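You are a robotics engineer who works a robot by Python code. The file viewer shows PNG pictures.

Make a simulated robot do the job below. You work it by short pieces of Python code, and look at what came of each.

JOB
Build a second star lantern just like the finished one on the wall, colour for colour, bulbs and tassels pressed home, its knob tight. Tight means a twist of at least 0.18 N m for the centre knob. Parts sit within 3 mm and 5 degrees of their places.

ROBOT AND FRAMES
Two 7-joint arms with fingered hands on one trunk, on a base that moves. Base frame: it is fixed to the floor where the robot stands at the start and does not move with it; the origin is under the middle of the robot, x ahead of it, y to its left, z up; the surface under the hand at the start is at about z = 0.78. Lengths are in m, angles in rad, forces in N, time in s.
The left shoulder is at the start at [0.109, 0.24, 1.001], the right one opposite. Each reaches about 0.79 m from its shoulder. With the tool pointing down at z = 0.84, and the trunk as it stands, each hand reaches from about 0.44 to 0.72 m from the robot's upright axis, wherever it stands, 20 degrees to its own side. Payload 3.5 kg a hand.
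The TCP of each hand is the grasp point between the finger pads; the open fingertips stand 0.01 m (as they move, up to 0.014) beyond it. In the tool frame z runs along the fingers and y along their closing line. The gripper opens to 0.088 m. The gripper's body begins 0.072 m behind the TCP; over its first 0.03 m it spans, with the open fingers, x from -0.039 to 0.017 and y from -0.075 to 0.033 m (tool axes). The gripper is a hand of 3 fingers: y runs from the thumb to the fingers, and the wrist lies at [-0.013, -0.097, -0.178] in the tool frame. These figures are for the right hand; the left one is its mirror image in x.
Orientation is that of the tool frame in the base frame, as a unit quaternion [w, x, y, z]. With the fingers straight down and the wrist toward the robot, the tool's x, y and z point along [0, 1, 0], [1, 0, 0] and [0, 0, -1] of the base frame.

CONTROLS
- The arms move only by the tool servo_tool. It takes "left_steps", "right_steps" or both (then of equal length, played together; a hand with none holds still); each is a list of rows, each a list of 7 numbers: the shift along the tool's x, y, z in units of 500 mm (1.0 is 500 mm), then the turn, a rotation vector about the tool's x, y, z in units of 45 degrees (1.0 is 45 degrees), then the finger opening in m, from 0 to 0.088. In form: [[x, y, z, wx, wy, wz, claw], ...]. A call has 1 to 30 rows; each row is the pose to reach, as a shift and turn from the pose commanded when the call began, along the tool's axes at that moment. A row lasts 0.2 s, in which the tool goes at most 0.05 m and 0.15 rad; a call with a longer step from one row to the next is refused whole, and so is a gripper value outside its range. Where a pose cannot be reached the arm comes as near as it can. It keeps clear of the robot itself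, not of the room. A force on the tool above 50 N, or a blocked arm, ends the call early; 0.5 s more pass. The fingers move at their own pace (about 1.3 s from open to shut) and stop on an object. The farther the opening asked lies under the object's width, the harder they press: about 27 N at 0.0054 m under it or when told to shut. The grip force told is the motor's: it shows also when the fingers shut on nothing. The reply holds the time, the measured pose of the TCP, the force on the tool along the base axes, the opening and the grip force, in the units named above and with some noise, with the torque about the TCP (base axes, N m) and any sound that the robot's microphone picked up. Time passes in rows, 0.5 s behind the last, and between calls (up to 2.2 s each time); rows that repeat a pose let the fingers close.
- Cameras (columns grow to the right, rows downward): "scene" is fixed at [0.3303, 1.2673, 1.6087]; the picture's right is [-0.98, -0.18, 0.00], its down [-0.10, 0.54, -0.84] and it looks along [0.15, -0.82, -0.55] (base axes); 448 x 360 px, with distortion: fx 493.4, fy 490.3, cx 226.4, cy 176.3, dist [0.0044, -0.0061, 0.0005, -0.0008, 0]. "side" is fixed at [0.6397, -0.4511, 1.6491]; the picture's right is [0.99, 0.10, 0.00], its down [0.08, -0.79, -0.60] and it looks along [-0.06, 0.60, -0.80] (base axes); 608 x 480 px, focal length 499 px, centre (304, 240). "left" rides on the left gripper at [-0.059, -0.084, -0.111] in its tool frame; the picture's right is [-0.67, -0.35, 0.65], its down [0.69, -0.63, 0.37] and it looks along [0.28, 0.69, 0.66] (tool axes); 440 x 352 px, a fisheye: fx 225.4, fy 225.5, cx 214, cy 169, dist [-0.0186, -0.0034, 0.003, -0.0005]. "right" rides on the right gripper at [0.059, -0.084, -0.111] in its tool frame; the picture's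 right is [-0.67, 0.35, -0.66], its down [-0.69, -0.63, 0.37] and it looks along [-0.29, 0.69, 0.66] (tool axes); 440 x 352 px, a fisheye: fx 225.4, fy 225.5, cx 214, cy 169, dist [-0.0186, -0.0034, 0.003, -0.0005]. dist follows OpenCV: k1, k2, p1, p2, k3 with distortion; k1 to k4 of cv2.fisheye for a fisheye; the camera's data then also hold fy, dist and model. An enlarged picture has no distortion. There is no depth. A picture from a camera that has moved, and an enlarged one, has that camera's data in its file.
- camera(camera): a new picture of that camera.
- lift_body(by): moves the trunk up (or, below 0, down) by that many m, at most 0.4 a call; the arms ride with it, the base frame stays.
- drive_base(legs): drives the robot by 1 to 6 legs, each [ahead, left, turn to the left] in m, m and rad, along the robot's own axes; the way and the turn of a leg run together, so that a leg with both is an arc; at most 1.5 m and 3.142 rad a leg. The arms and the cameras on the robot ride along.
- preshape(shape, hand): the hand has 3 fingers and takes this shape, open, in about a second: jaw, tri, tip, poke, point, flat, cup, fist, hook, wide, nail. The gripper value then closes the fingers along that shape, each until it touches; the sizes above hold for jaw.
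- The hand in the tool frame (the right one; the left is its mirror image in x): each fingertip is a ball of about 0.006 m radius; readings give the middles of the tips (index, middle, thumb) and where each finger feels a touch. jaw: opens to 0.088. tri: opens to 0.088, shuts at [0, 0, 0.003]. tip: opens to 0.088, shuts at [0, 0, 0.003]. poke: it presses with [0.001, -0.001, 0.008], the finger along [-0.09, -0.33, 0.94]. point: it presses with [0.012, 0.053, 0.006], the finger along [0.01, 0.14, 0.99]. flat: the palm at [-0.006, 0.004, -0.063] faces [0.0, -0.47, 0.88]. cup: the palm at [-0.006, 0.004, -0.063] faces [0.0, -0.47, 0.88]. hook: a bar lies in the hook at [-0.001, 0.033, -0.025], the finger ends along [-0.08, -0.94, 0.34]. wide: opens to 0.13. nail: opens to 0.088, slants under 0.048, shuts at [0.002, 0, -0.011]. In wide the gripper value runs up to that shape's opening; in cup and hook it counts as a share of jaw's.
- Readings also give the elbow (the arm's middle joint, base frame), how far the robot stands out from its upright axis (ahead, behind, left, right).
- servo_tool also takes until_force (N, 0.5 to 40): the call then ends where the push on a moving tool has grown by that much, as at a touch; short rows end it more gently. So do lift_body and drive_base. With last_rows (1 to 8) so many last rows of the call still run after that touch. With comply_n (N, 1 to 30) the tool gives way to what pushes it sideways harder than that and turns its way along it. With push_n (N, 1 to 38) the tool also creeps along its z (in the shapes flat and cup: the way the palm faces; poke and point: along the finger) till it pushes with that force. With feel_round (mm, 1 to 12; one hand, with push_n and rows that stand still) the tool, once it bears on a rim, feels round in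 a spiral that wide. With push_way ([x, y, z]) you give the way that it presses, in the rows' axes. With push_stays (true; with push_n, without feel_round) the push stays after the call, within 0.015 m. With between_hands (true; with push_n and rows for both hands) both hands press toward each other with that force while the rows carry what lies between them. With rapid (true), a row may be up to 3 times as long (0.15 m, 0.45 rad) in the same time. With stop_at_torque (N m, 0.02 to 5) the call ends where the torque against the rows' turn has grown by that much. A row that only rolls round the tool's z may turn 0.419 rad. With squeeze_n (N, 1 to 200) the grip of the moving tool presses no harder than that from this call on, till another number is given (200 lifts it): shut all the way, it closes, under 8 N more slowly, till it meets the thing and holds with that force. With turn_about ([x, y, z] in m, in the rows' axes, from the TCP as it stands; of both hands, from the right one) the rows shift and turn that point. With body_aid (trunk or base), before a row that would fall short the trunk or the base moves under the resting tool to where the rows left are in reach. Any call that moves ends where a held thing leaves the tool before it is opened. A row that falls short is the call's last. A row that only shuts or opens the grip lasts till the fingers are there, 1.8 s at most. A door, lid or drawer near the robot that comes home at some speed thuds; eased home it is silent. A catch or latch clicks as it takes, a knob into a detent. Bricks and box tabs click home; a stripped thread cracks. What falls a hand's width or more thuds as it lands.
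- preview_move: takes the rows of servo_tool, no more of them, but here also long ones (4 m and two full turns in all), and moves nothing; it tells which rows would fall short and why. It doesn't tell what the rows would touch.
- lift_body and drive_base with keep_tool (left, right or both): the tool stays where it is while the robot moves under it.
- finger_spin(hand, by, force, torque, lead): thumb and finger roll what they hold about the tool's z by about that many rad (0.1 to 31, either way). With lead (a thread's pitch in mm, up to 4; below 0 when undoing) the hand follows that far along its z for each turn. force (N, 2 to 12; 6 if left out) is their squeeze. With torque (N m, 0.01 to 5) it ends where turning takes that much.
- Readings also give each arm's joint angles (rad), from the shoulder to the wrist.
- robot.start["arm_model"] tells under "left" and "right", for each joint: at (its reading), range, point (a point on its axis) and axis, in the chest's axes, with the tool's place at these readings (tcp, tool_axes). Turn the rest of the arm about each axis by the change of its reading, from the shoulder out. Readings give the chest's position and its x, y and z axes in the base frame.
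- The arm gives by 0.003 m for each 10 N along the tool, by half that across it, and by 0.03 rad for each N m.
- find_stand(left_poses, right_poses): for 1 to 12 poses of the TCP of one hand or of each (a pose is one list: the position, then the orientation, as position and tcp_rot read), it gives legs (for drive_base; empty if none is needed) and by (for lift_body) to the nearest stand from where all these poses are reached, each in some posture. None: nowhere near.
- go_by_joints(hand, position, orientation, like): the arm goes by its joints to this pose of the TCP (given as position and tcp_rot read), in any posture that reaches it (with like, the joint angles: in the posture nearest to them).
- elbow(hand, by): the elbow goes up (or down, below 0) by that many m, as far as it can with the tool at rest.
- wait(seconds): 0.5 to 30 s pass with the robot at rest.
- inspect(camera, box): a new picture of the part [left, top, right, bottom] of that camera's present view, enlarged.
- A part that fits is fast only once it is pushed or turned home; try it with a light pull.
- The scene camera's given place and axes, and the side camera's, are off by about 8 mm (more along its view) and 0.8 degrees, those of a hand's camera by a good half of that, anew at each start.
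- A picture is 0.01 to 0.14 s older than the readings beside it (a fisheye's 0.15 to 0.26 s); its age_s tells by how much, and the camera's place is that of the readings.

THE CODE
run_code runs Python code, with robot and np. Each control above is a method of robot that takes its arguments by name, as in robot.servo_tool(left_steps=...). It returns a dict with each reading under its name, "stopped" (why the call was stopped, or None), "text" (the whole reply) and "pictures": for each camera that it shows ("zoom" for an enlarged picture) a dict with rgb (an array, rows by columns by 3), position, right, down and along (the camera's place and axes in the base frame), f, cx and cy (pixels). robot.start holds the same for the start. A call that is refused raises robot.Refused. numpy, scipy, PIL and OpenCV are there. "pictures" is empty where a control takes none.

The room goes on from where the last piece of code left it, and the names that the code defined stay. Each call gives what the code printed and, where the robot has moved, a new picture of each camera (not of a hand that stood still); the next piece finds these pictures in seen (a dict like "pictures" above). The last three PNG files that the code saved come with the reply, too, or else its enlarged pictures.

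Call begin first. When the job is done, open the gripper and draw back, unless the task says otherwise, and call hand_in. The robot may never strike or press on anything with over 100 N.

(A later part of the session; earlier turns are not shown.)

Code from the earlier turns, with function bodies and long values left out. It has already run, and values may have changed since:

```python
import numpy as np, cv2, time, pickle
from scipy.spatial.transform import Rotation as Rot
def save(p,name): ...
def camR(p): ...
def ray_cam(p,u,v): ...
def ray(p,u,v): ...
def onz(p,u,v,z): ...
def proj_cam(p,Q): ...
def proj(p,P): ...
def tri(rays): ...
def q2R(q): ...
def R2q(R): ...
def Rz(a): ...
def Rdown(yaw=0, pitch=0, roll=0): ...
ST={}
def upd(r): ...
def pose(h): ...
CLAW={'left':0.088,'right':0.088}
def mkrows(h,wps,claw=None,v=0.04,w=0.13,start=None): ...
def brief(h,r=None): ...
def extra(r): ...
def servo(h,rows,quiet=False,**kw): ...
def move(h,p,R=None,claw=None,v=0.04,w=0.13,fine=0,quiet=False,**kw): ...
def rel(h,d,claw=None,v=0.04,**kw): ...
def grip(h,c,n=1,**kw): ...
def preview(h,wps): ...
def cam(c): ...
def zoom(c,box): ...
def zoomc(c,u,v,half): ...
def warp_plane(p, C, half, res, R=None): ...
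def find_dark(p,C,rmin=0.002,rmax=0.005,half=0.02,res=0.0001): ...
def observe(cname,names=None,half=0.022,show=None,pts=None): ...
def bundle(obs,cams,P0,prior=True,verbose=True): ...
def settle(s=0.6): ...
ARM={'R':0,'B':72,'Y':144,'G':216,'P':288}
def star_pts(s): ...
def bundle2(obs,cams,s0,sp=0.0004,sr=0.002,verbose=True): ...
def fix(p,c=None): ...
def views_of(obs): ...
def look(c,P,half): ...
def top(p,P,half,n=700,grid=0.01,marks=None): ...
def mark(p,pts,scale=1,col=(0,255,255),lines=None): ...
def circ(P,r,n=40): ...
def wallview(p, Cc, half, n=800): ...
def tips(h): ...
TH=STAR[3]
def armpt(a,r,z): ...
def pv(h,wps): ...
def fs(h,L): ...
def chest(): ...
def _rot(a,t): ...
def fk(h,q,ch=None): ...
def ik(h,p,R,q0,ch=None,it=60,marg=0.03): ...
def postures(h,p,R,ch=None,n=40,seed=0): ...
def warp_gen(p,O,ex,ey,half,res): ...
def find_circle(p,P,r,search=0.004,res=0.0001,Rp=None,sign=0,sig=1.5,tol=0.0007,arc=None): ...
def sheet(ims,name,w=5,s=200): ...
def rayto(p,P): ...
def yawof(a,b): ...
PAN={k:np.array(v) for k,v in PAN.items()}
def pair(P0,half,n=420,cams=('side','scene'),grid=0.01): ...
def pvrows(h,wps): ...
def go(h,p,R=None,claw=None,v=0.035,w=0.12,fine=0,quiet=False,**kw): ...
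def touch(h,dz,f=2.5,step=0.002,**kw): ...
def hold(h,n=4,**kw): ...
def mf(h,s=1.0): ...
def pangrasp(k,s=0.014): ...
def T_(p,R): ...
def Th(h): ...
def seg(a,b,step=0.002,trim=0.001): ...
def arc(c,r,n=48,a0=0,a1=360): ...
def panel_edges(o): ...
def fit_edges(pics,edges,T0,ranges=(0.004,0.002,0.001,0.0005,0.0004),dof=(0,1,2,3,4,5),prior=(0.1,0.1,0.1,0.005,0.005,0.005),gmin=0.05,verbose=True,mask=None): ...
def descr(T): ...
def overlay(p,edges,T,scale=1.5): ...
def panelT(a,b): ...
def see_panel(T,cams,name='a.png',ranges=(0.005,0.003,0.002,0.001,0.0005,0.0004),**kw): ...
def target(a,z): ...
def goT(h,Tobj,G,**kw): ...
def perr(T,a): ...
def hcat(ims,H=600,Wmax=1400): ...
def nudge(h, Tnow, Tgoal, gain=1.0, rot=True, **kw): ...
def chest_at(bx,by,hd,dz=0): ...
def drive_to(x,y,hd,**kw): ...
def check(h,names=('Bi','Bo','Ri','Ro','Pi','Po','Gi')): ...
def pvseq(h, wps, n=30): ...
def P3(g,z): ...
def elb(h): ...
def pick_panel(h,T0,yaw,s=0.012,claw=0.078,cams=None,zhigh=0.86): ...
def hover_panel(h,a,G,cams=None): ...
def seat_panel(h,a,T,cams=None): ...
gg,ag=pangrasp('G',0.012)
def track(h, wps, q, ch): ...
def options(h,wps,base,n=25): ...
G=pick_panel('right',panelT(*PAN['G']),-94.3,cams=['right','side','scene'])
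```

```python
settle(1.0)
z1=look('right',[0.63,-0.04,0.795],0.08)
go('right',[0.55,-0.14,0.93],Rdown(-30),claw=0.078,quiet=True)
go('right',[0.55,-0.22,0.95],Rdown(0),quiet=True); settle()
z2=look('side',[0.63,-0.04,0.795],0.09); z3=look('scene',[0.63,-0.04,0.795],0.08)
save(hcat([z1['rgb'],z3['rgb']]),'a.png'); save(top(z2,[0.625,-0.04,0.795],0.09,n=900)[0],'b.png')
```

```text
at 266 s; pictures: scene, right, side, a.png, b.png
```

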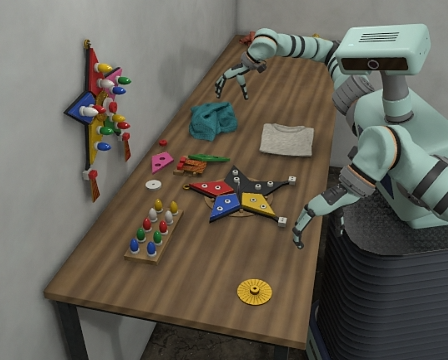

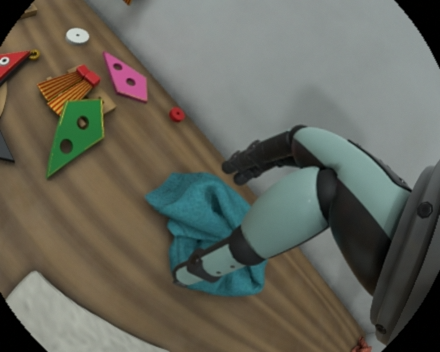

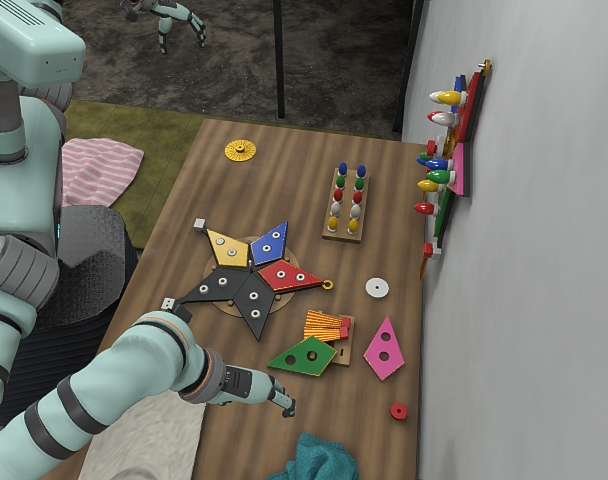

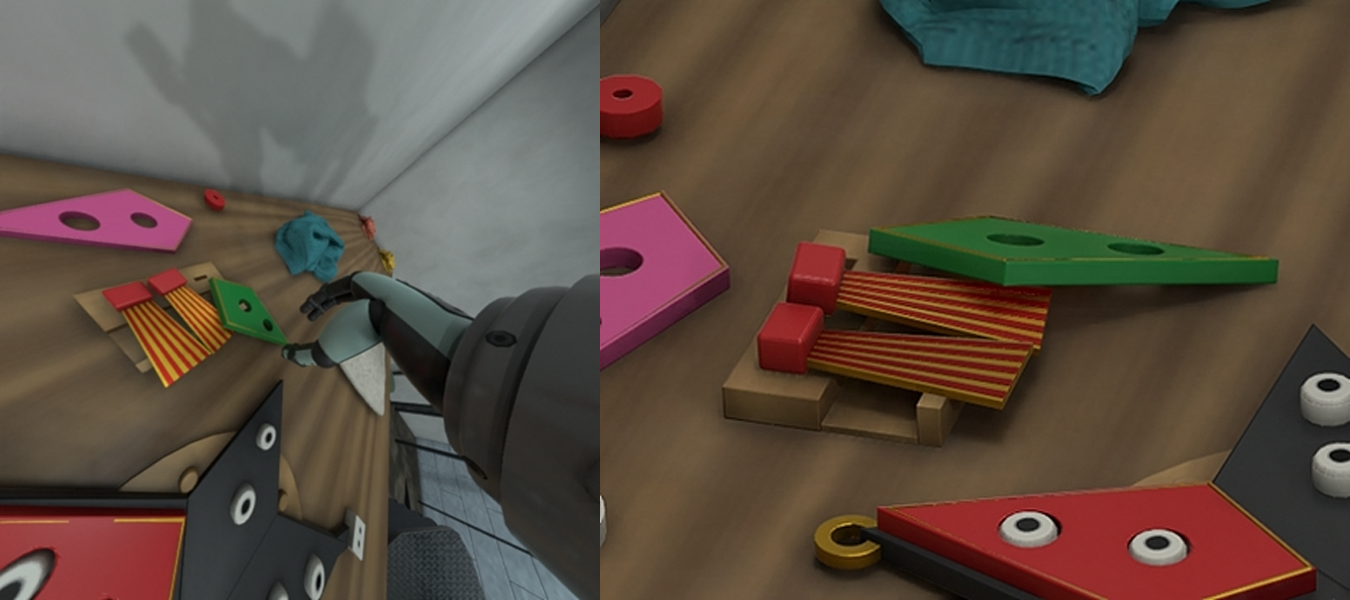

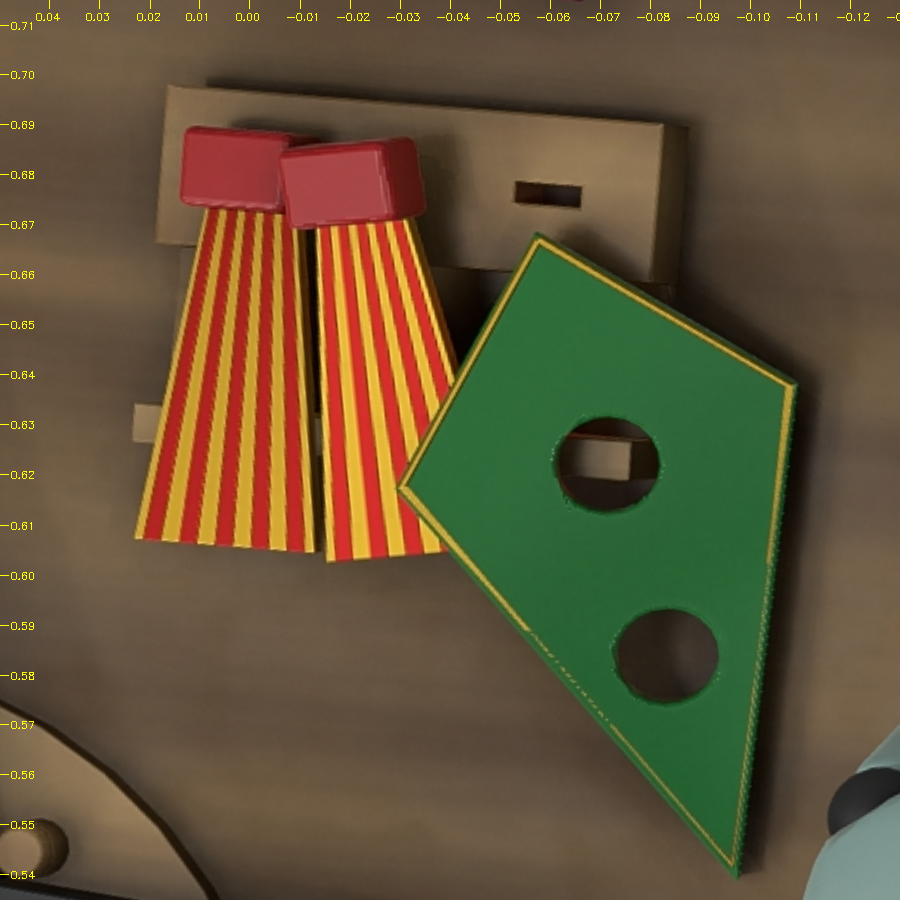

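```python
zs=look('side',[0.605,-0.075,0.795],0.075); zc=look('scene',[0.605,-0.075,0.795],0.075); zr=look('right',[0.605,-0.075,0.795],0.07)
bk=top(z2,[0.625,-0.04,0.795],0.09,n=900)[1]
# corners: side picture from the top view, scene picture from the enlarged one
sc_=600/358
cs={'inner':((538,233),(870,231)),'sideL':((397,487),(1003,263)),'tip':((738,878),(1277,261)),'sideR':((797,384),(988,216)),'hi':((607,464),(1015,239)),'ho':((666,656),(1136,247))}
PW=[]
for k,(a,b) in cs.items():
    Q,e=tri([rayto(z2,bk(*a)),ray(z3,(b[0]-600)/sc_,b[1]/sc_)]); print(k,Q,np.round(e,4)); PW.append(Q)
PM=np.array([[-0.048,0,0],[-0.0058,-0.0382,0],[0.088,0,0],[-0.0058,0.0382,0],[0,0,0],[0.04,0,0]]); PW=np.array(PW)
Rr,_=Rot.align_vectors(PW-PW.mean(0),PM-PM.mean(0)); Tg=T_(PW.mean(0)-Rr.as_matrix()@PM.mean(0),Rr.as_matrix()); print(descr(Tg))
Tg,Q=fit_edges([zs,zc,zr],panel_edges,Tg,ranges=(0.002,0.001,0.0005,0.0004))
save(hcat([overlay(p,panel_edges,Tg) for p in (zs,zc,zr)]),'a.png')
for s in (0.0,0.014,0.025):
    hw=(0.088-s)*0.407
    print(s,[ (Tg@np.array([s,sg*hw,0,1]))[:3] for sg in(-1,1)])
```

```text
inner [ 0.6682 -0.0622  0.8047] [0.0002 0.0002]
sideL [ 0.6185 -0.0379  0.8119] [0.0005 0.0005]
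tip [ 0.5385 -0.0943  0.787 ] [0.0001 0.0001]
sideR [ 0.6383 -0.1064  0.7875] [0.0003 0.0003]
hi [ 0.6223 -0.0735  0.7995] [0.0001 0.0001]
ho [ 0.5838 -0.0831  0.7945] [0.0001 0.0001]
p [ 0.6226 -0.0735  0.799 ] yaw -166.16 tilt(x,y of z-axis deg) [ -2.36 -19.8 ]
  fit inliers [0.89 0.74 0.21] p [ 0.6222 -0.0734  0.7992] yaw -166.13 tilt(x,y of z-axis deg) [ -2.2  -20.63]
0.0 [array([ 0.6125, -0.0411,  0.8113]), array([ 0.6318, -0.1058,  0.7871])]
0.014 [array([ 0.6006, -0.0496,  0.8075]), array([ 0.6168, -0.1039,  0.7872])]
0.025 [array([ 0.5912, -0.0563,  0.8046]), array([ 0.605 , -0.1025,  0.7873])]
at 266 s; pictures: a.png
```

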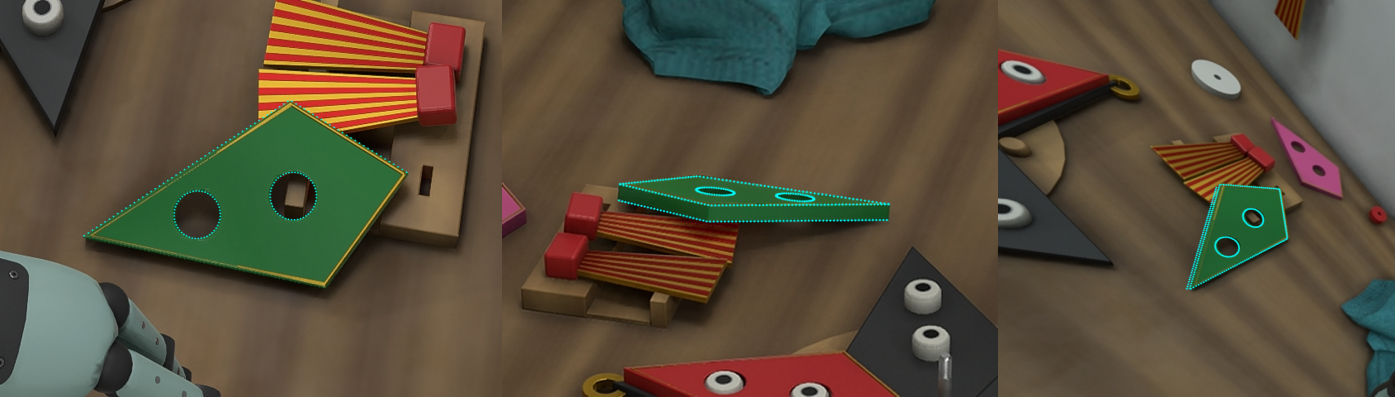

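```python
go('right',[0.57,-0.10,0.87],Rdown(-70),quiet=True); elb('right')
r=upd(robot.preshape(shape='poke',hand='right')); settle(); print(ST['right_fingertips'],ST['right_width']); extra(r)
p,R=pose('right')
ims=[mark(look(c,p+[0,0,0.02],0.06),list(tips('right'))) for c in ('side','scene','right')]
save(hcat(ims),'a.png')
```

```text
elbow [0.4079, -0.2616, 1.1376] q [2.248, 1.443, -1.957, 2.042, -2.44, 2.175, -1.41]
[[0.0017, 0.0008, 0.0038], [-0.0077, -0.0028, -0.0391], [0.0047, -0.0024, -0.0338]] 0.0002
at 271 s; pictures: scene, right, side, a.png
```

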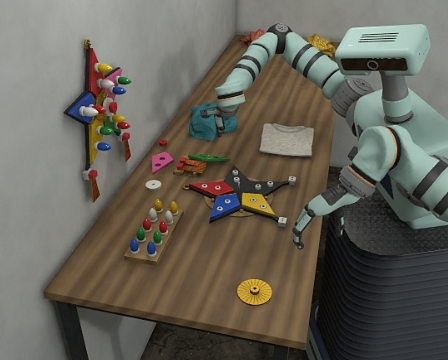

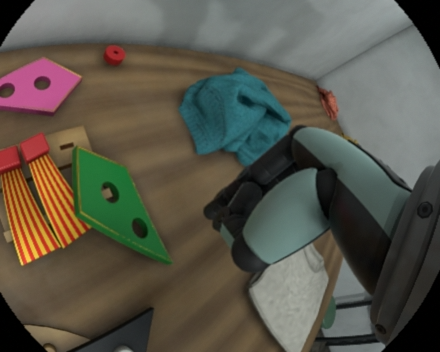

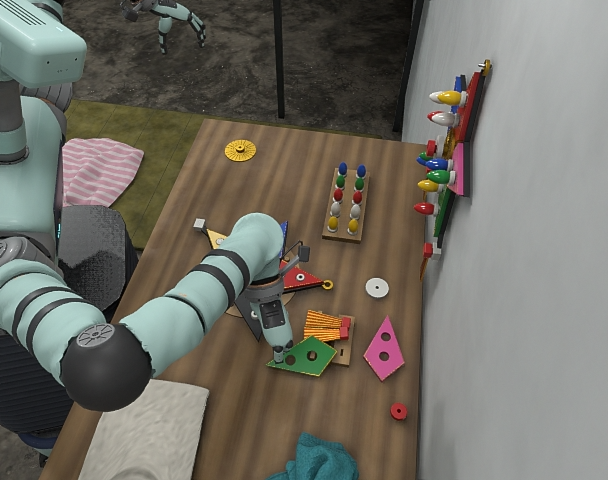

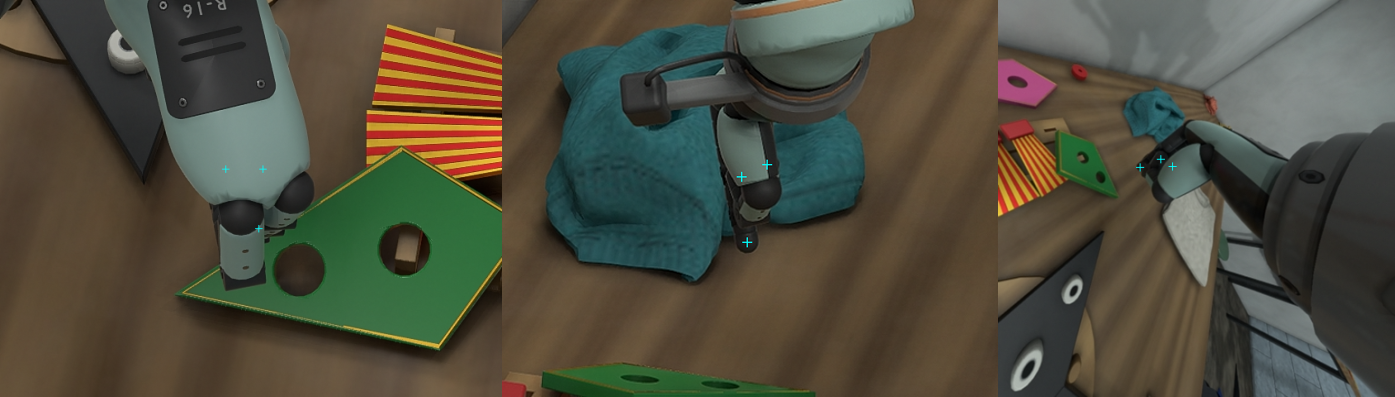

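```python
grip('right',0.088); print(ST['right_fingertips'])
Rk=Rdown(-70); tipo=np.array(ST['right_fingertips'][0])
H0=(Tg@np.array([0.04,0,0.016,1]))[:3]; H1=(Tg@np.array([0.04,0,-0.005,1]))[:3]; print(H0,H1)
go('right',H0-Rk@tipo+[0,0,0.02],Rk,v=0.02,quiet=True)
go('right',H0-Rk@tipo,Rk,v=0.01,fine=1); print(tips('right'))
servo('right',mkrows('right',[(H1-Rk@tipo,Rk)],v=0.002),until_force=2); settle(); print(tips('right'))
ims=[mark(look(c,H1,0.05),list(tips('right'))) for c in ('side','scene','right')]
save(hcat(ims),'a.png')
```

```text
right p [ 0.5711 -0.1003  0.8687] yaw -70.1 z [-0.006 -0.003 -1.   ] F [0.0, -0.6, 0.4] T [0.0, -0.02, 0.01] w 0.0002 g 0.0 stop: None
   | left_mean force: [-0.18, 0.55, 0.24]
   | right_mean force: [-0.2, -0.15, 0.17]
   | right joints allow a turn about the tool's z of: [4.189, -1.745]
[[0.0017, 0.0008, 0.0038], [-0.0077, -0.0028, -0.0391], [0.0053, -0.0027, -0.0337]]
[ 0.5831 -0.0887  0.8089] [ 0.5839 -0.0812  0.7893]
right p [ 0.5808 -0.0895  0.8126] yaw -69.9 z [-0.001 -0.004 -1.   ] F [-1.2, 0.2, 0.0] T [-0.03, 0.03, -0.03] w 0.0002 g 0.1 stop: None
   | right joints allow a turn about the tool's z of: [4.189, -1.92]
[[ 0.5827 -0.0897  0.8088]
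 [ 0.5727 -0.0894  0.8517]
 [ 0.5849 -0.085   0.8463]]
right p [ 0.5814 -0.0794  0.7938] yaw -70.1 z [-0.003  0.006 -1.   ] F [-0.2, 0.8, -0.2] T [0.0, 0.01, 0.02] w 0.0002 g 0.1 stop: None
   | right joints allow a turn about the tool's z of: [4.189, -1.92]
[[ 0.5833 -0.0796  0.7901]
 [ 0.5733 -0.0796  0.833 ]
 [ 0.5856 -0.0752  0.8276]]
at 277 s; pictures: scene, right, side, a.png
```

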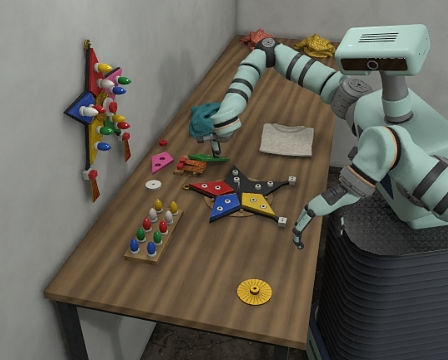

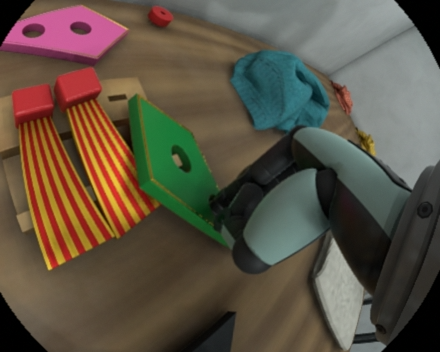

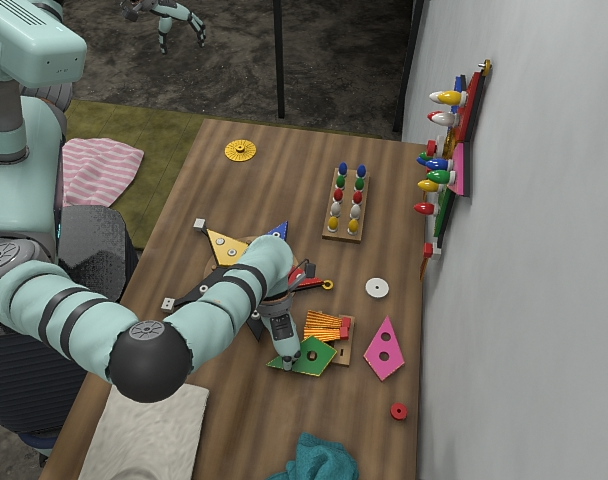

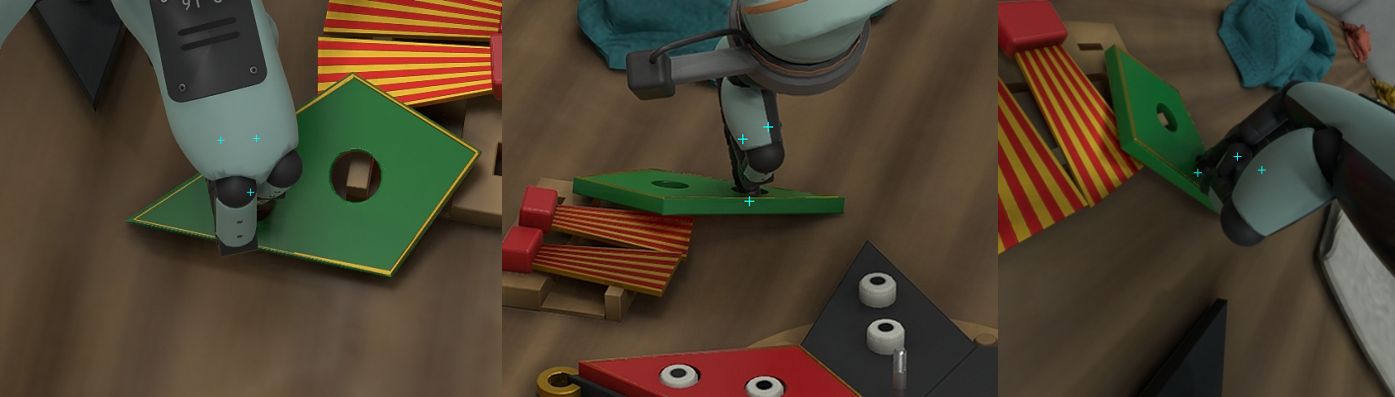

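```python
p,R=pose('right')
servo('right',mkrows('right',[(p+[-0.005,-0.010,-0.002],R),(p+[-0.022,-0.045,-0.0022],R)],v=0.0025),until_force=5); settle(); print(tips('right'))
ims=[look(c,[0.6,-0.08,0.79],0.09)['rgb'] for c in ('side','scene','right')]
save(hcat(ims),'a.png')
```

```text
right p [ 0.5601 -0.1238  0.7909] yaw -70.1 z [-0.003  0.006 -1.   ] F [0.3, 0.0, -0.4] T [0.0, -0.02, 0.0] w 0.0002 g 0.1 stop: None
   | right joints allow a turn about the tool's z of: [4.014, -1.92]
[[ 0.5626 -0.1236  0.7876]
 [ 0.5519 -0.1239  0.8299]
 [ 0.5642 -0.1195  0.8245]]
at 282 s; pictures: scene, right, side, a.png
```

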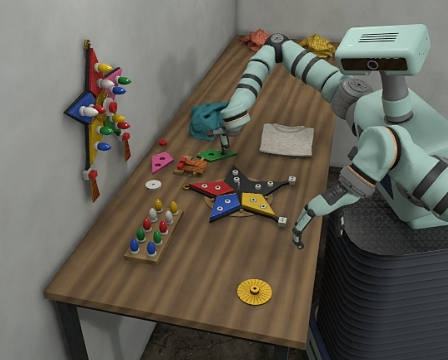

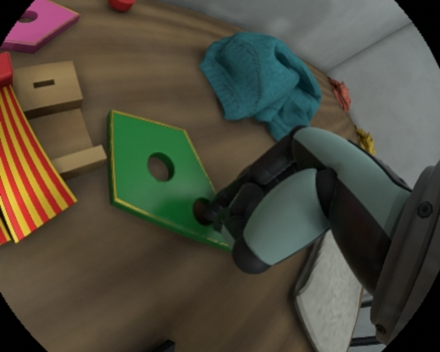

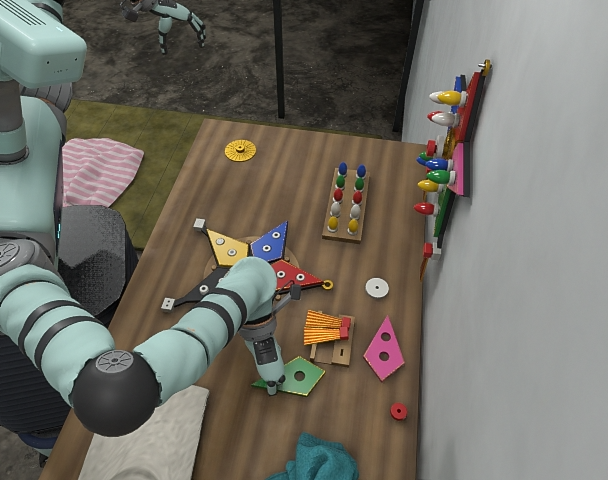

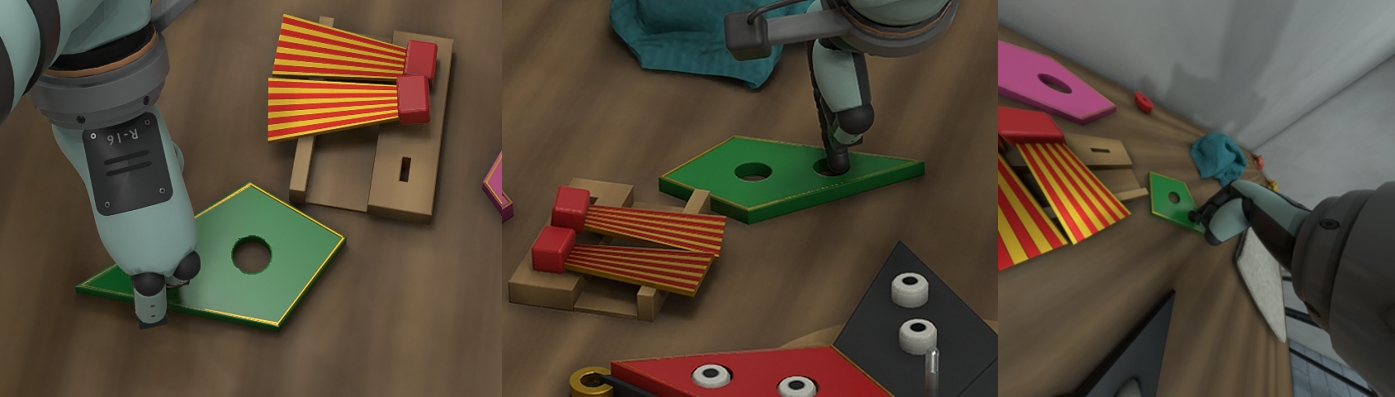

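```python
p,R=pose('right')
servo('right',mkrows('right',[(p+[-0.02,-0.006,0],R),(p+[-0.0175,-0.005,0.0],R),(p+[-0.0175,-0.008,0.012],R),(p+[-0.0175,-0.01,0.03],R)],v=0.003))
rel('right',[0,0,0.05],v=0.02,quiet=True)
upd(robot.preshape(shape='jaw',hand='right')); CLAW['right']=0.088
go('right',[0.52,-0.23,0.92],Rdown(0),quiet=True); settle()
z=look('side',[0.57,-0.12,0.788],0.08); im,bk=top(z,[0.57,-0.12,0.788],0.09,n=600); save(im,'a.png')
```

```text
right p [ 0.5417 -0.135   0.8218] yaw -70.2 z [-0.003  0.006 -1.   ] F [-0.3, 0.8, -0.3] T [-0.02, 0.02, 0.02] w 0.0002 g 0.0 stop: None
   | right joints allow a turn about the tool's z of: [4.189, -1.745]
at 292 s; pictures: scene, right, side, a.png
```

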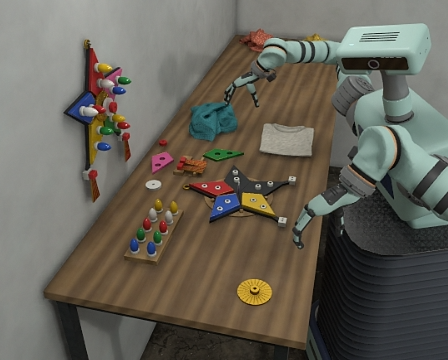

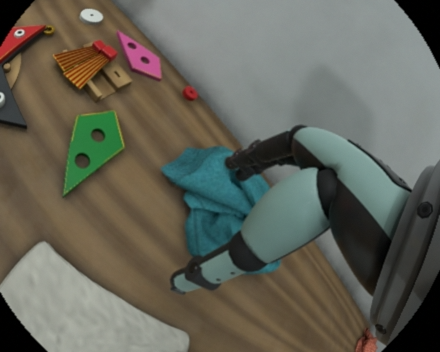

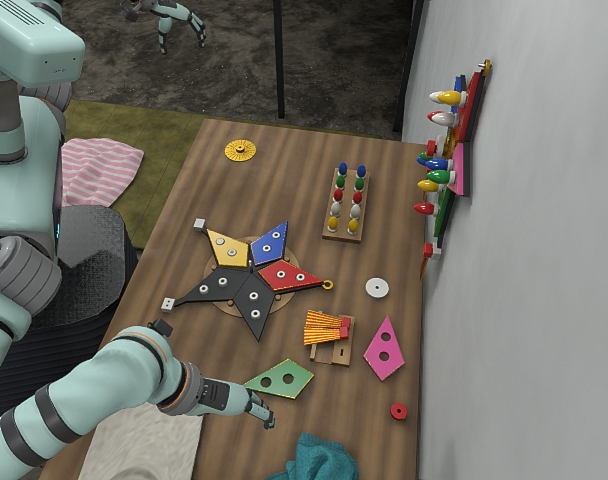

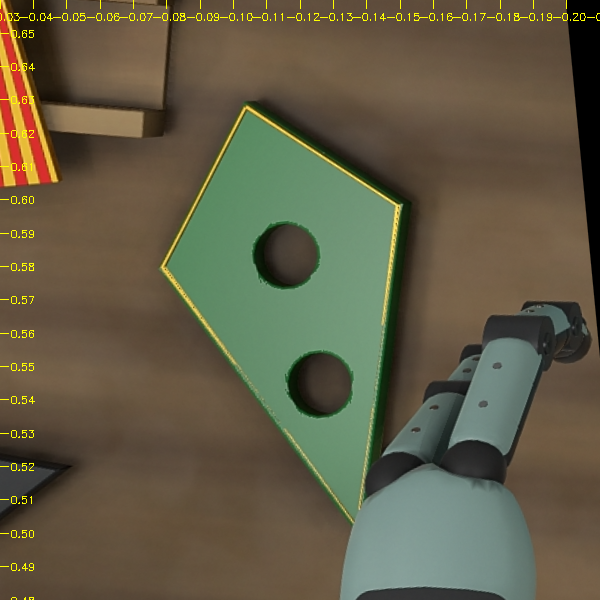

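```python
Tg=panelT(bk(286,255),bk(319,384))
go('right',[0.54,-0.12,0.90],Rdown(-50),claw=0.078,quiet=True); settle()
Tg,_=see_panel(Tg,['scene','right'],None,ranges=(0.002,0.001,0.0005,0.0004),dof=(2,3,4))
def tips_in(T,h): return (tips(h)-T[:3,3])@T[:3,:3]*1000
def pick_panel2(h,T0,yaw,s=0.011,claw=0.076,cams=None,zhigh=0.85,sq=6):
    g=T0[:3,3]+s*T0[:3,0]; Rg=Rdown(yaw); cams=cams or [h,'side']
    go(h,P3(g,zhigh),Rg,claw=claw,quiet=True); elb(h)
    go(h,P3(g,0.802),Rg,v=0.02,fine=1,quiet=True); elb(h)
    r=touch(h,0.015,f=2.5,step=0.0015)
    if pose(h)[0][2]>0.7925: raise RuntimeError('touched early')
    grip(h,0.04,squeeze_n=2,quiet=True); hold(h,2); print(tips(h))
    hold(h,8,push_n=5); print(tips(h))
    grip(h,0.04,3,squeeze_n=sq); print(tips(h))
    T1,_=see_panel(T0,cams,'a.png',ranges=(0.007,0.005,0.003,0.002,0.001,0.0005,0.0004))
    G=np.linalg.inv(Th(h))@T1
    rel(h,[0,0,0.012],v=0.003); settle()
    T2,_=see_panel(Th(h)@G,cams,'b.png'); print(tips_in(T2,h).round(1))
    return np.linalg.inv(Th(h))@T2
ay=np.degrees(np.arctan2(Tg[1,0],Tg[0,0]))
G=pick_panel2('right',Tg,ay+90-5,cams=['right','side','scene'])
```

```text
!! off target 0.005204805471869239 0.2027958511695691
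  fit inliers [0.76 0.41] p [ 0.5831 -0.116   0.788 ] yaw -165.40 tilt(x,y of z-axis deg) [0. 0.]
  elbow [0.4138, -0.2717, 1.1121] q [2.053, 1.466, -1.791, 1.988, -2.524, 2.304, -1.379]
  elbow [0.4251, -0.2681, 1.0871] q [1.906, 1.428, -1.766, 1.99, -2.531, 2.185, -1.236]
right p [ 0.5727 -0.1191  0.7899] yaw -80.5 z [ 0.006 -0.003 -1.   ] F [-0.8, -0.4, 0.6] T [-0.07, -0.02, 0.01] w 0.0754 g 0.1 stop: stopped in row 10 (right hand): the force on the tool changed by as much as was asked; the commanded pose now lies on the row's line, as far along as the tool got
   | right_touch: [-, [-0.0095, 0.0459, 0.0103], -]
   | right joints allow a turn about the tool's z of: [4.014, -2.094]
   | stopped in row 10 (right hand): the force on the tool changed by as much as was asked; the commanded pose now lies on the row's line, as far along as the tool got
right p [ 0.5727 -0.119   0.7898] yaw -80.5 z [ 0.006 -0.003 -1.   ] F [0.5, 0.9, -0.3] T [-0.06, 0.01, -0.02] w 0.0587 g 1.6 stop: None
   | left_mean force: [0.14, 0.03, 0.18]
   | right_mean force: [-0.09, 0.43, 1.14]
   | right_touch: [[0.006, 0.0313, 0.0033], [-0.009, 0.0364, 0.0101], [0.0023, -0.0335, 0.0017]]
   | right joints allow a turn about the tool's z of: [4.014, -2.094]
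[[ 0.5829 -0.1526  0.787 ]
 [ 0.57   -0.1561  0.7877]
 [ 0.5662 -0.0819  0.7872]]
right p [ 0.5727 -0.1192  0.7895] yaw -80.6 z [ 0.008 -0.003 -1.   ] F [0.5, -0.2, 4.4] T [-0.06, -0.02, 0.0] w 0.061 g 1.7 stop: None
   | left_mean force: [-0.03, -0.02, 0.12]
   | right_mean force: [0.36, -0.61, 4.54]
   | right_touch: [[0.0066, 0.0313, 0.0034], [-0.0088, 0.0365, 0.0101], [0.0024, -0.0361, 0.0045]]
   | right joints allow a turn about the tool's z of: [4.014, -2.094]
[[ 0.5828 -0.1528  0.7867]
 [ 0.5699 -0.1563  0.7874]
 [ 0.568  -0.0824  0.7863]]
right p [ 0.5726 -0.1191  0.7894] yaw -80.5 z [ 0.008 -0.003 -1.   ] F [0.5, 0.1, 3.1] T [-0.04, 0.05, -0.02] w 0.0588 g 6.2 stop: None
   | left_mean force: [-0.05, 0.2, -0.09]
   | right_mean force: [0.41, -0.06, 3.55]
   | right_touch: [[0.0062, 0.0324, 0.0027], [-0.0088, 0.0351, 0.0096], [0.0031, -0.0354, 0.0042]]
   | right joints allow a turn about the tool's z of: [4.014, -2.094]
[[ 0.5827 -0.1531  0.7868]
 [ 0.5696 -0.1552  0.7865]
 [ 0.5671 -0.0826  0.7855]]
  fit inliers [0.2  0.41 0.65] p [ 0.5855 -0.1169  0.7877] yaw -167.36 tilt(x,y of z-axis deg) [0.39 0.2 ]
right p [ 0.5734 -0.1188  0.8002] yaw -80.5 z [ 0.006 -0.001 -1.   ] F [-0.3, 1.3, -0.3] T [-0.02, 0.04, 0.04] w 0.0576 g 5.9 stop: None
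   | right_touch: [[0.0057, 0.0325, 0.003], -, [0.0017, -0.0322, 0.0031]]
   | right joints allow a turn about the tool's z of: [4.014, -2.094]
  fit inliers [0.34 0.4  0.66] p [ 0.5849 -0.1165  0.7981] yaw -166.27 tilt(x,y of z-axis deg) [ 0.18 -0.25]
[[ 10.   35.1  -0.5]
 [ 23.2  33.   -0.2]
 [  9.5 -36.1  -0.9]]
at 306 s; pictures: scene, right, side, a.png, b.png
```

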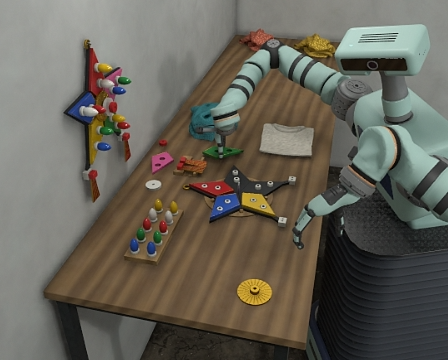

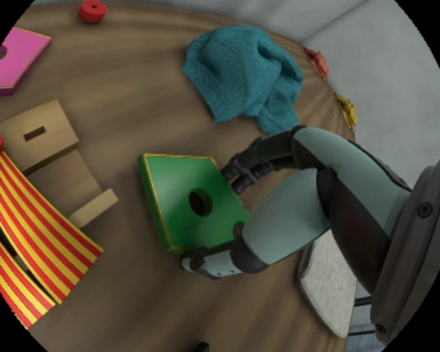

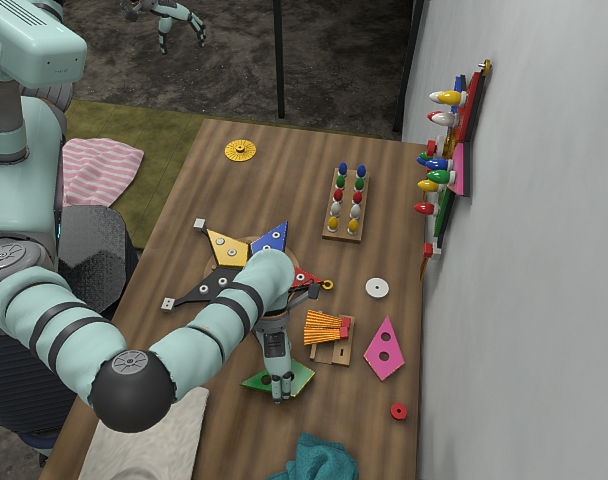

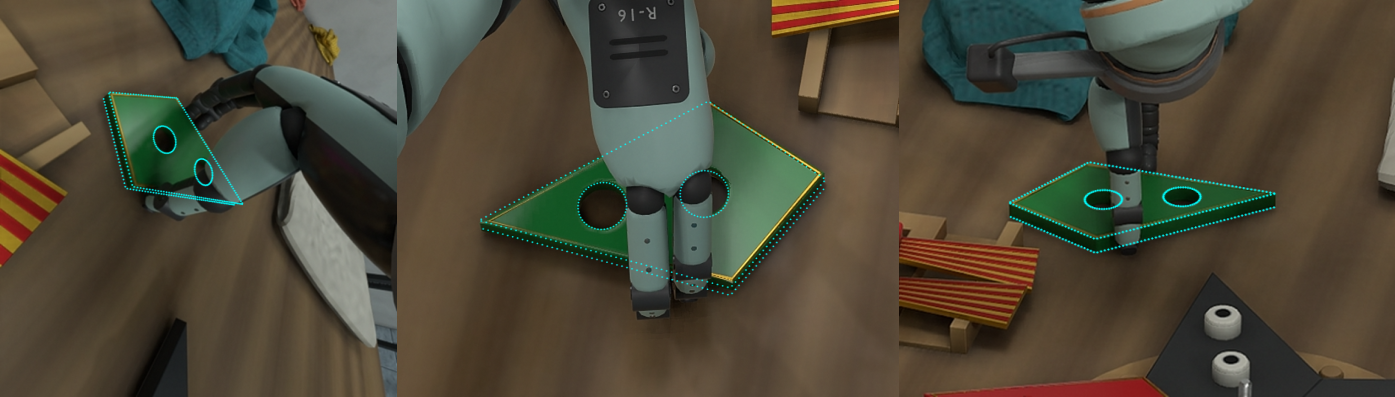

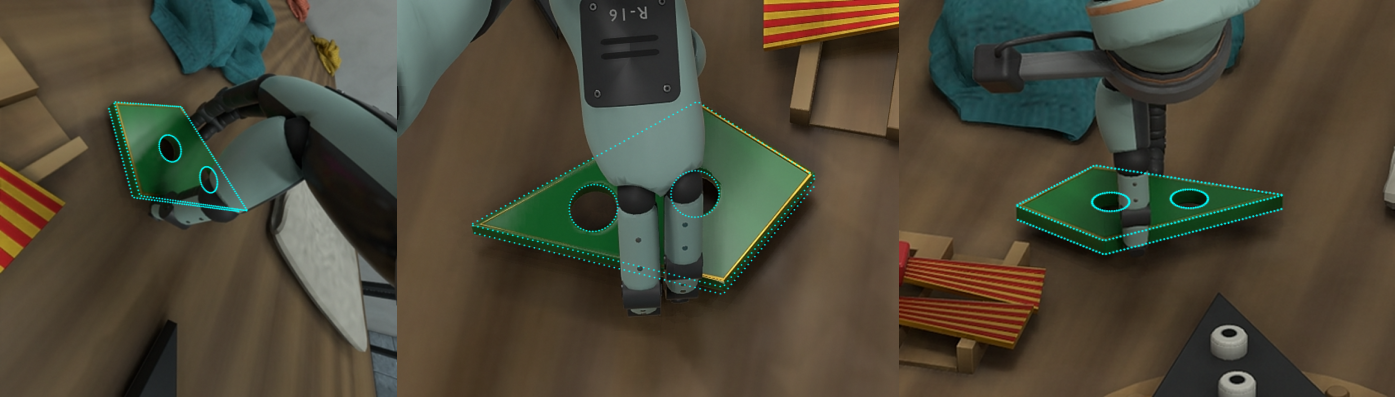

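```python
def inhand(h,G,name=None):
    Tn,pics=see_panel(Th(h)@G,[h],name,ranges=(0.002,0.001,0.0005,0.0004),verbose=False)
    Gn=np.linalg.inv(Th(h))@Tn
    tp=(np.array(ST[h+'_fingertips'])-Gn[:3,3])@Gn[:3,:3]*1000
    print('  G',(Gn[:3,3]*1000).round(1),np.degrees(Rot.from_matrix(G[:3,:3].T@Gn[:3,:3]).as_rotvec()).round(1),'tips',tp.round(1).tolist(),ST[h+'_width'],ST.get(h+'_touch'))
    return Gn
G1=inhand('right',G)
grip('right',0.03,3,squeeze_n=6); settle(); G1=inhand('right',G1)
p,R=pose('right')
for i in range(2):
    servo('right',mkrows('right',[(p+[-0.04,0.0,0.002],Rz(10)@R),(p+[-0.02,-0.03,0.002],R),(p+[0,0,0],R)],v=0.015,w=0.06)); settle(); G1=inhand('right',G1,'a.png')
```

```text
G [11.6 -0.3  1.8] [-0.   0.3  0.4] tips [[10.1, 34.8, -0.8], [23.3, 32.6, -0.4], [9.2, -36.4, -1.3]] 0.0576 [[0.0061, 0.0329, 0.0027], None, [0.002, -0.0323, 0.0032]]
right p [ 0.5735 -0.1189  0.8002] yaw -80.5 z [ 0.006 -0.001 -1.   ] F [0.4, 0.1, 0.0] T [0.0, 0.01, 0.0] w 0.0576 g 5.8 stop: None
   | left_mean force: [-0.07, 0.18, 0.23]
   | right_mean force: [0.11, -0.23, -0.49]
   | right_touch: [[0.0061, 0.032, 0.0026], -, [0.0021, -0.032, 0.0029]]
   | right joints allow a turn about the tool's z of: [4.014, -2.094]
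  G [11.5 -0.2  1.8] [-0.1  0.2  0.3] tips [[10.2, 34.7, -0.6], [23.5, 32.4, -0.2], [9.0, -36.5, -1.3]] 0.0576 [[0.0058, 0.0316, 0.0026], None, [0.0016, -0.032, 0.003]]
right p [ 0.5725 -0.1187  0.8013] yaw -80.4 z [ 0.004  0.    -1.   ] F [-0.5, 0.0, -0.1] T [-0.04, -0.04, 0.01] w 0.0573 g 6.2 stop: None
   | right_touch: [[0.0059, 0.0321, 0.0026], -, [0.0022, -0.0315, 0.003]]
   | right joints allow a turn about the tool's z of: [4.014, -2.094]
  G [13.3  0.9  2.7] [-0.7  0.3 -0.1] tips [[11.8, 33.4, 0.8], [25.0, 31.2, 1.2], [10.7, -37.7, -0.8]] 0.0573 [[0.0053, 0.0321, 0.0025], None, [0.0014, -0.0327, 0.004]]
right p [ 0.5748 -0.1196  0.7988] yaw -80.7 z [ 0.002 -0.002 -1.   ] F [-0.1, 0.2, -0.1] T [0.01, 0.01, 0.0] w 0.0567 g 6.0 stop: None
   | right_touch: [[0.006, 0.0322, 0.0034], -, [0.0028, -0.0318, 0.0035]]
   | right joints allow a turn about the tool's z of: [4.014, -2.094]
  G [12.4  0.7  3.1] [ 1.1  0.  -0.7] tips [[8.8, 33.6, -0.1], [23.2, 30.6, 1.1], [8.8, -36.7, -0.0]] 0.0567 [[0.0054, 0.0325, 0.0032], None, [0.0034, -0.0323, 0.0023]]
at 313 s; pictures: scene, side, a.png
```

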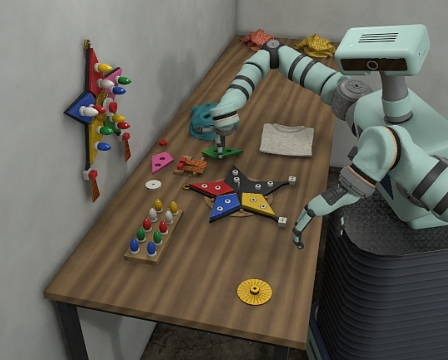

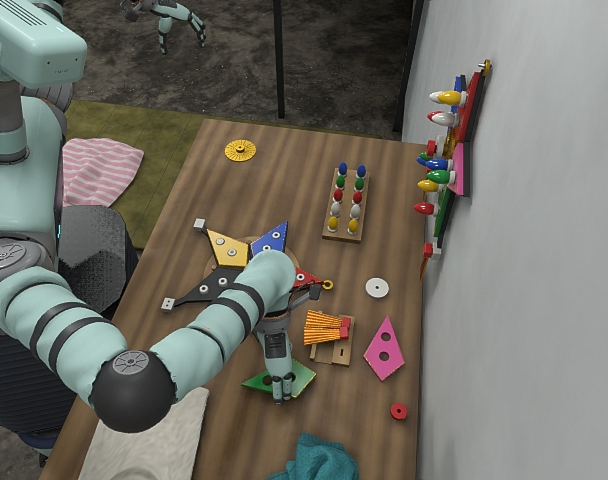

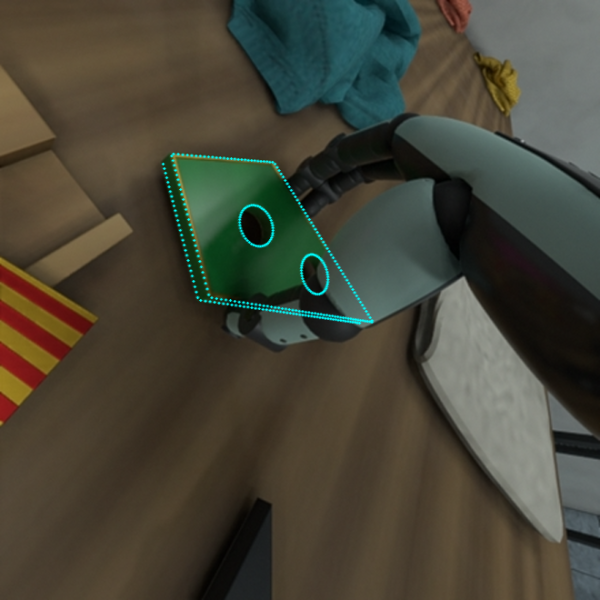

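```python
def camT(p): return T_(np.array(p['position']),camR(p))
MNT={}
def mount(h):
    if h not in MNT:
        c=fix(cam(h),h); MNT[h]=np.linalg.inv(Th(h))@camT(c)
    return MNT[h]
c=cam('right'); print((np.linalg.inv(Th('right'))@camT(c))[:3,3]); c=cam('left'); print((np.linalg.inv(Th('left'))@camT(c))[:3,3])
def inhand(h,G,name=None):
    Tn,pics=see_panel(Th(h)@G,[h],name,ranges=(0.002,0.001,0.0005,0.0004),verbose=False)
    Gn=mount(h)@np.linalg.inv(camT(pics[0]))@Tn
    tp=(np.array(ST[h+'_fingertips'])-Gn[:3,3])@Gn[:3,:3]*1000
    print('  G',(Gn[:3,3]*1000).round(1),np.degrees(Rot.from_matrix(G[:3,:3].T@Gn[:3,:3]).as_rotvec()).round(1),'tips',tp.round(1).tolist(),ST[h+'_width'],(np.linalg.inv(Th(h))@camT(pics[0]))[:3,3])
    return Gn
G1=inhand('right',G1)
for i in range(3):
    servo('right',mkrows('right',[(p+[-0.04,0.0,0.002],Rz(10)@R),(p+[-0.02,-0.03,0.002],R),(p+[0,0,0],R)],v=0.015,w=0.06),quiet=True); settle(); G1=inhand('right',G1)
settle(3); G1=inhand('right',G1,'a.png')
```

```text
[ 0.0584 -0.0848 -0.1105]
[-0.0581 -0.085  -0.1091]
  G [12.6  0.1  2.3] [-0.6  0.   0. ] tips [[9.1, 34.2, -0.5], [23.5, 31.2, 0.7], [9.1, -36.1, -1.2]] 0.0567 [ 0.0609 -0.0824 -0.105 ]
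  G [12.9 -0.3  2. ] [-0.8 -0.  -0.2] tips [[9.3, 34.5, -0.3], [23.7, 31.6, 0.8], [10.0, -35.9, -1.3]] 0.0561 [ 0.0609 -0.0805 -0.1058]
  G [13.4 -0.4  1.9] [-1.8  0.   0.1] tips [[9.8, 34.6, 0.6], [24.2, 31.6, 1.6], [10.4, -35.8, -2.5]] 0.0561 [ 0.0625 -0.0831 -0.1059]
  G [14.  -1.6  0.5] [-0.6  0.8  0.5] tips [[10.9, 35.7, -0.2], [25.3, 32.6, 1.0], [10.9, -34.6, -4.0]] 0.056 [ 0.0599 -0.08   -0.1051]
  G [14.3 -2.3 -0.4] [-0.   0.3  0.7] tips [[11.7, 36.4, -0.9], [26.0, 33.1, 0.4], [10.9, -33.9, -4.7]] 0.056 [ 0.0596 -0.0801 -0.1051]
at 325 s; pictures: scene, side, a.png
```

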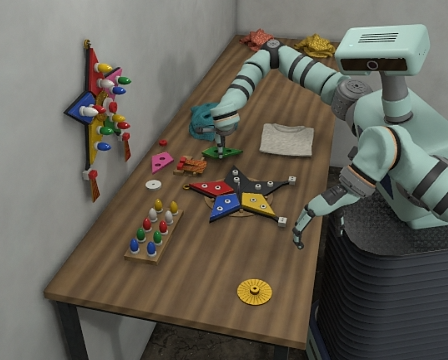

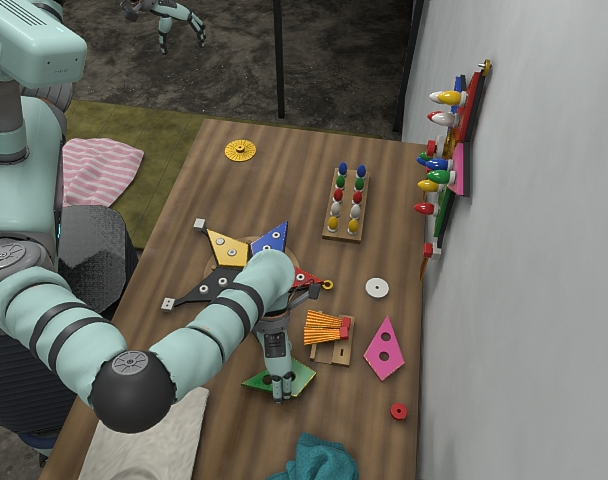

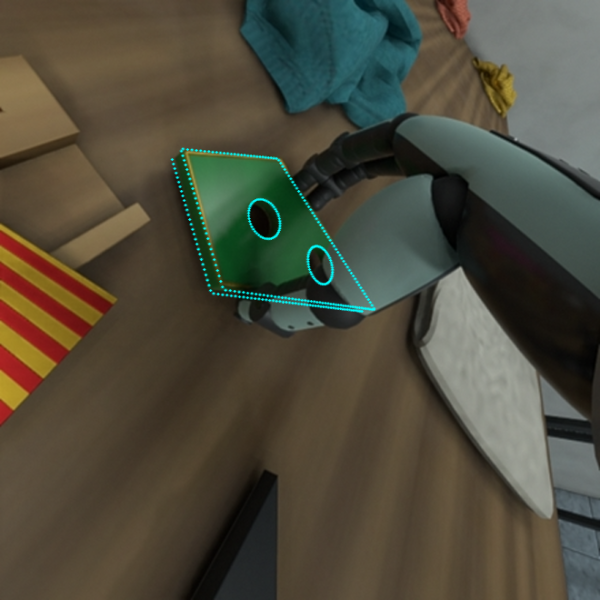

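```python
T,_=see_panel(Th('right')@G,['right','side','scene'],None); G=np.linalg.inv(Th('right'))@T; print(tips_in(T,'right').round(1))
ayG=TH+ARM['G']
goT('right',T_([0.53,-0.115,0.803],Rz(-160)),G,v=0.008,w=0.04,quiet=True)
goT('right',T_([0.48,-0.09,0.818],Rz(ayG)),G,v=0.008,w=0.04,quiet=True)
goT('right',T_([0.42,0.045,0.818],Rz(ayG)),G,v=0.008,w=0.04); settle(); elb('right')
T,_=see_panel(Th('right')@G,['right','side','scene'],'b.png'); G=np.linalg.inv(Th('right'))@T; print(tips_in(T,'right').round(1))
T=hover_panel('right','G',G,cams=['right','side','scene'])
```

```text
fit inliers [0.18 0.46 0.67] p [ 0.5869 -0.1155  0.7972] yaw -166.17 tilt(x,y of z-axis deg) [ 0.19 -1.22]
[[  8.6  34.2  -0.8]
 [ 23.1  31.3   0.2]
 [  9.3 -36.2  -1.3]]
right p [0.4074 0.0392 0.8202] yaw -62.5 z [ 0.012 -0.016 -1.   ] F [0.6, 0.7, 0.0] T [-0.04, 0.02, -0.03] w 0.0542 g 5.7 stop: None
   | right_touch: [[0.0054, 0.0311, 0.0034], -, [0.0024, -0.0327, 0.0026]]
   | right joints allow a turn about the tool's z of: [3.665, -0.349]
  elbow [0.4705, -0.1216, 1.1005] q [2.061, 0.925, -1.653, 2.367, -2.363, 2.384, -0.792]
  fit inliers [0.52 0.1  0.46] p [0.422  0.0454 0.8183] yaw -149.24 tilt(x,y of z-axis deg) [ 1.2  -0.19]
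[[ 12.4  32.6   0. ]
 [ 26.   29.3  -0.9]
 [ 13.  -37.   -1.7]]
  elbow [0.4732, -0.0947, 1.1035] q [2.082, 0.855, -1.663, 2.292, -2.37, 2.386, -0.799]
  fit inliers [0.5  0.2  0.45] p [0.4299 0.0691 0.8192] yaw -147.16 tilt(x,y of z-axis deg) [-2.01  0.02]
  hole errors mm: inner [-0.56  0.94 17.36] outer [-0.06  0.1  16.19]
  fit inliers [0.32 0.11 0.55] p [0.4298 0.0662 0.8113] yaw -149.07 tilt(x,y of z-axis deg) [0.69 0.36]
  hole errors mm: inner [-0.66 -1.91  9.54] outer [-0.87 -1.61 10.08]
  fit inliers [0.36 0.13 0.54] p [0.4305 0.0683 0.8135] yaw -147.43 tilt(x,y of z-axis deg) [-0.92  0.23]
  hole errors mm: inner [ 0.    0.13 11.72] outer [ 0.39 -0.55 11.27]
at 337 s; pictures: scene, right, side, b.png, a.png
```

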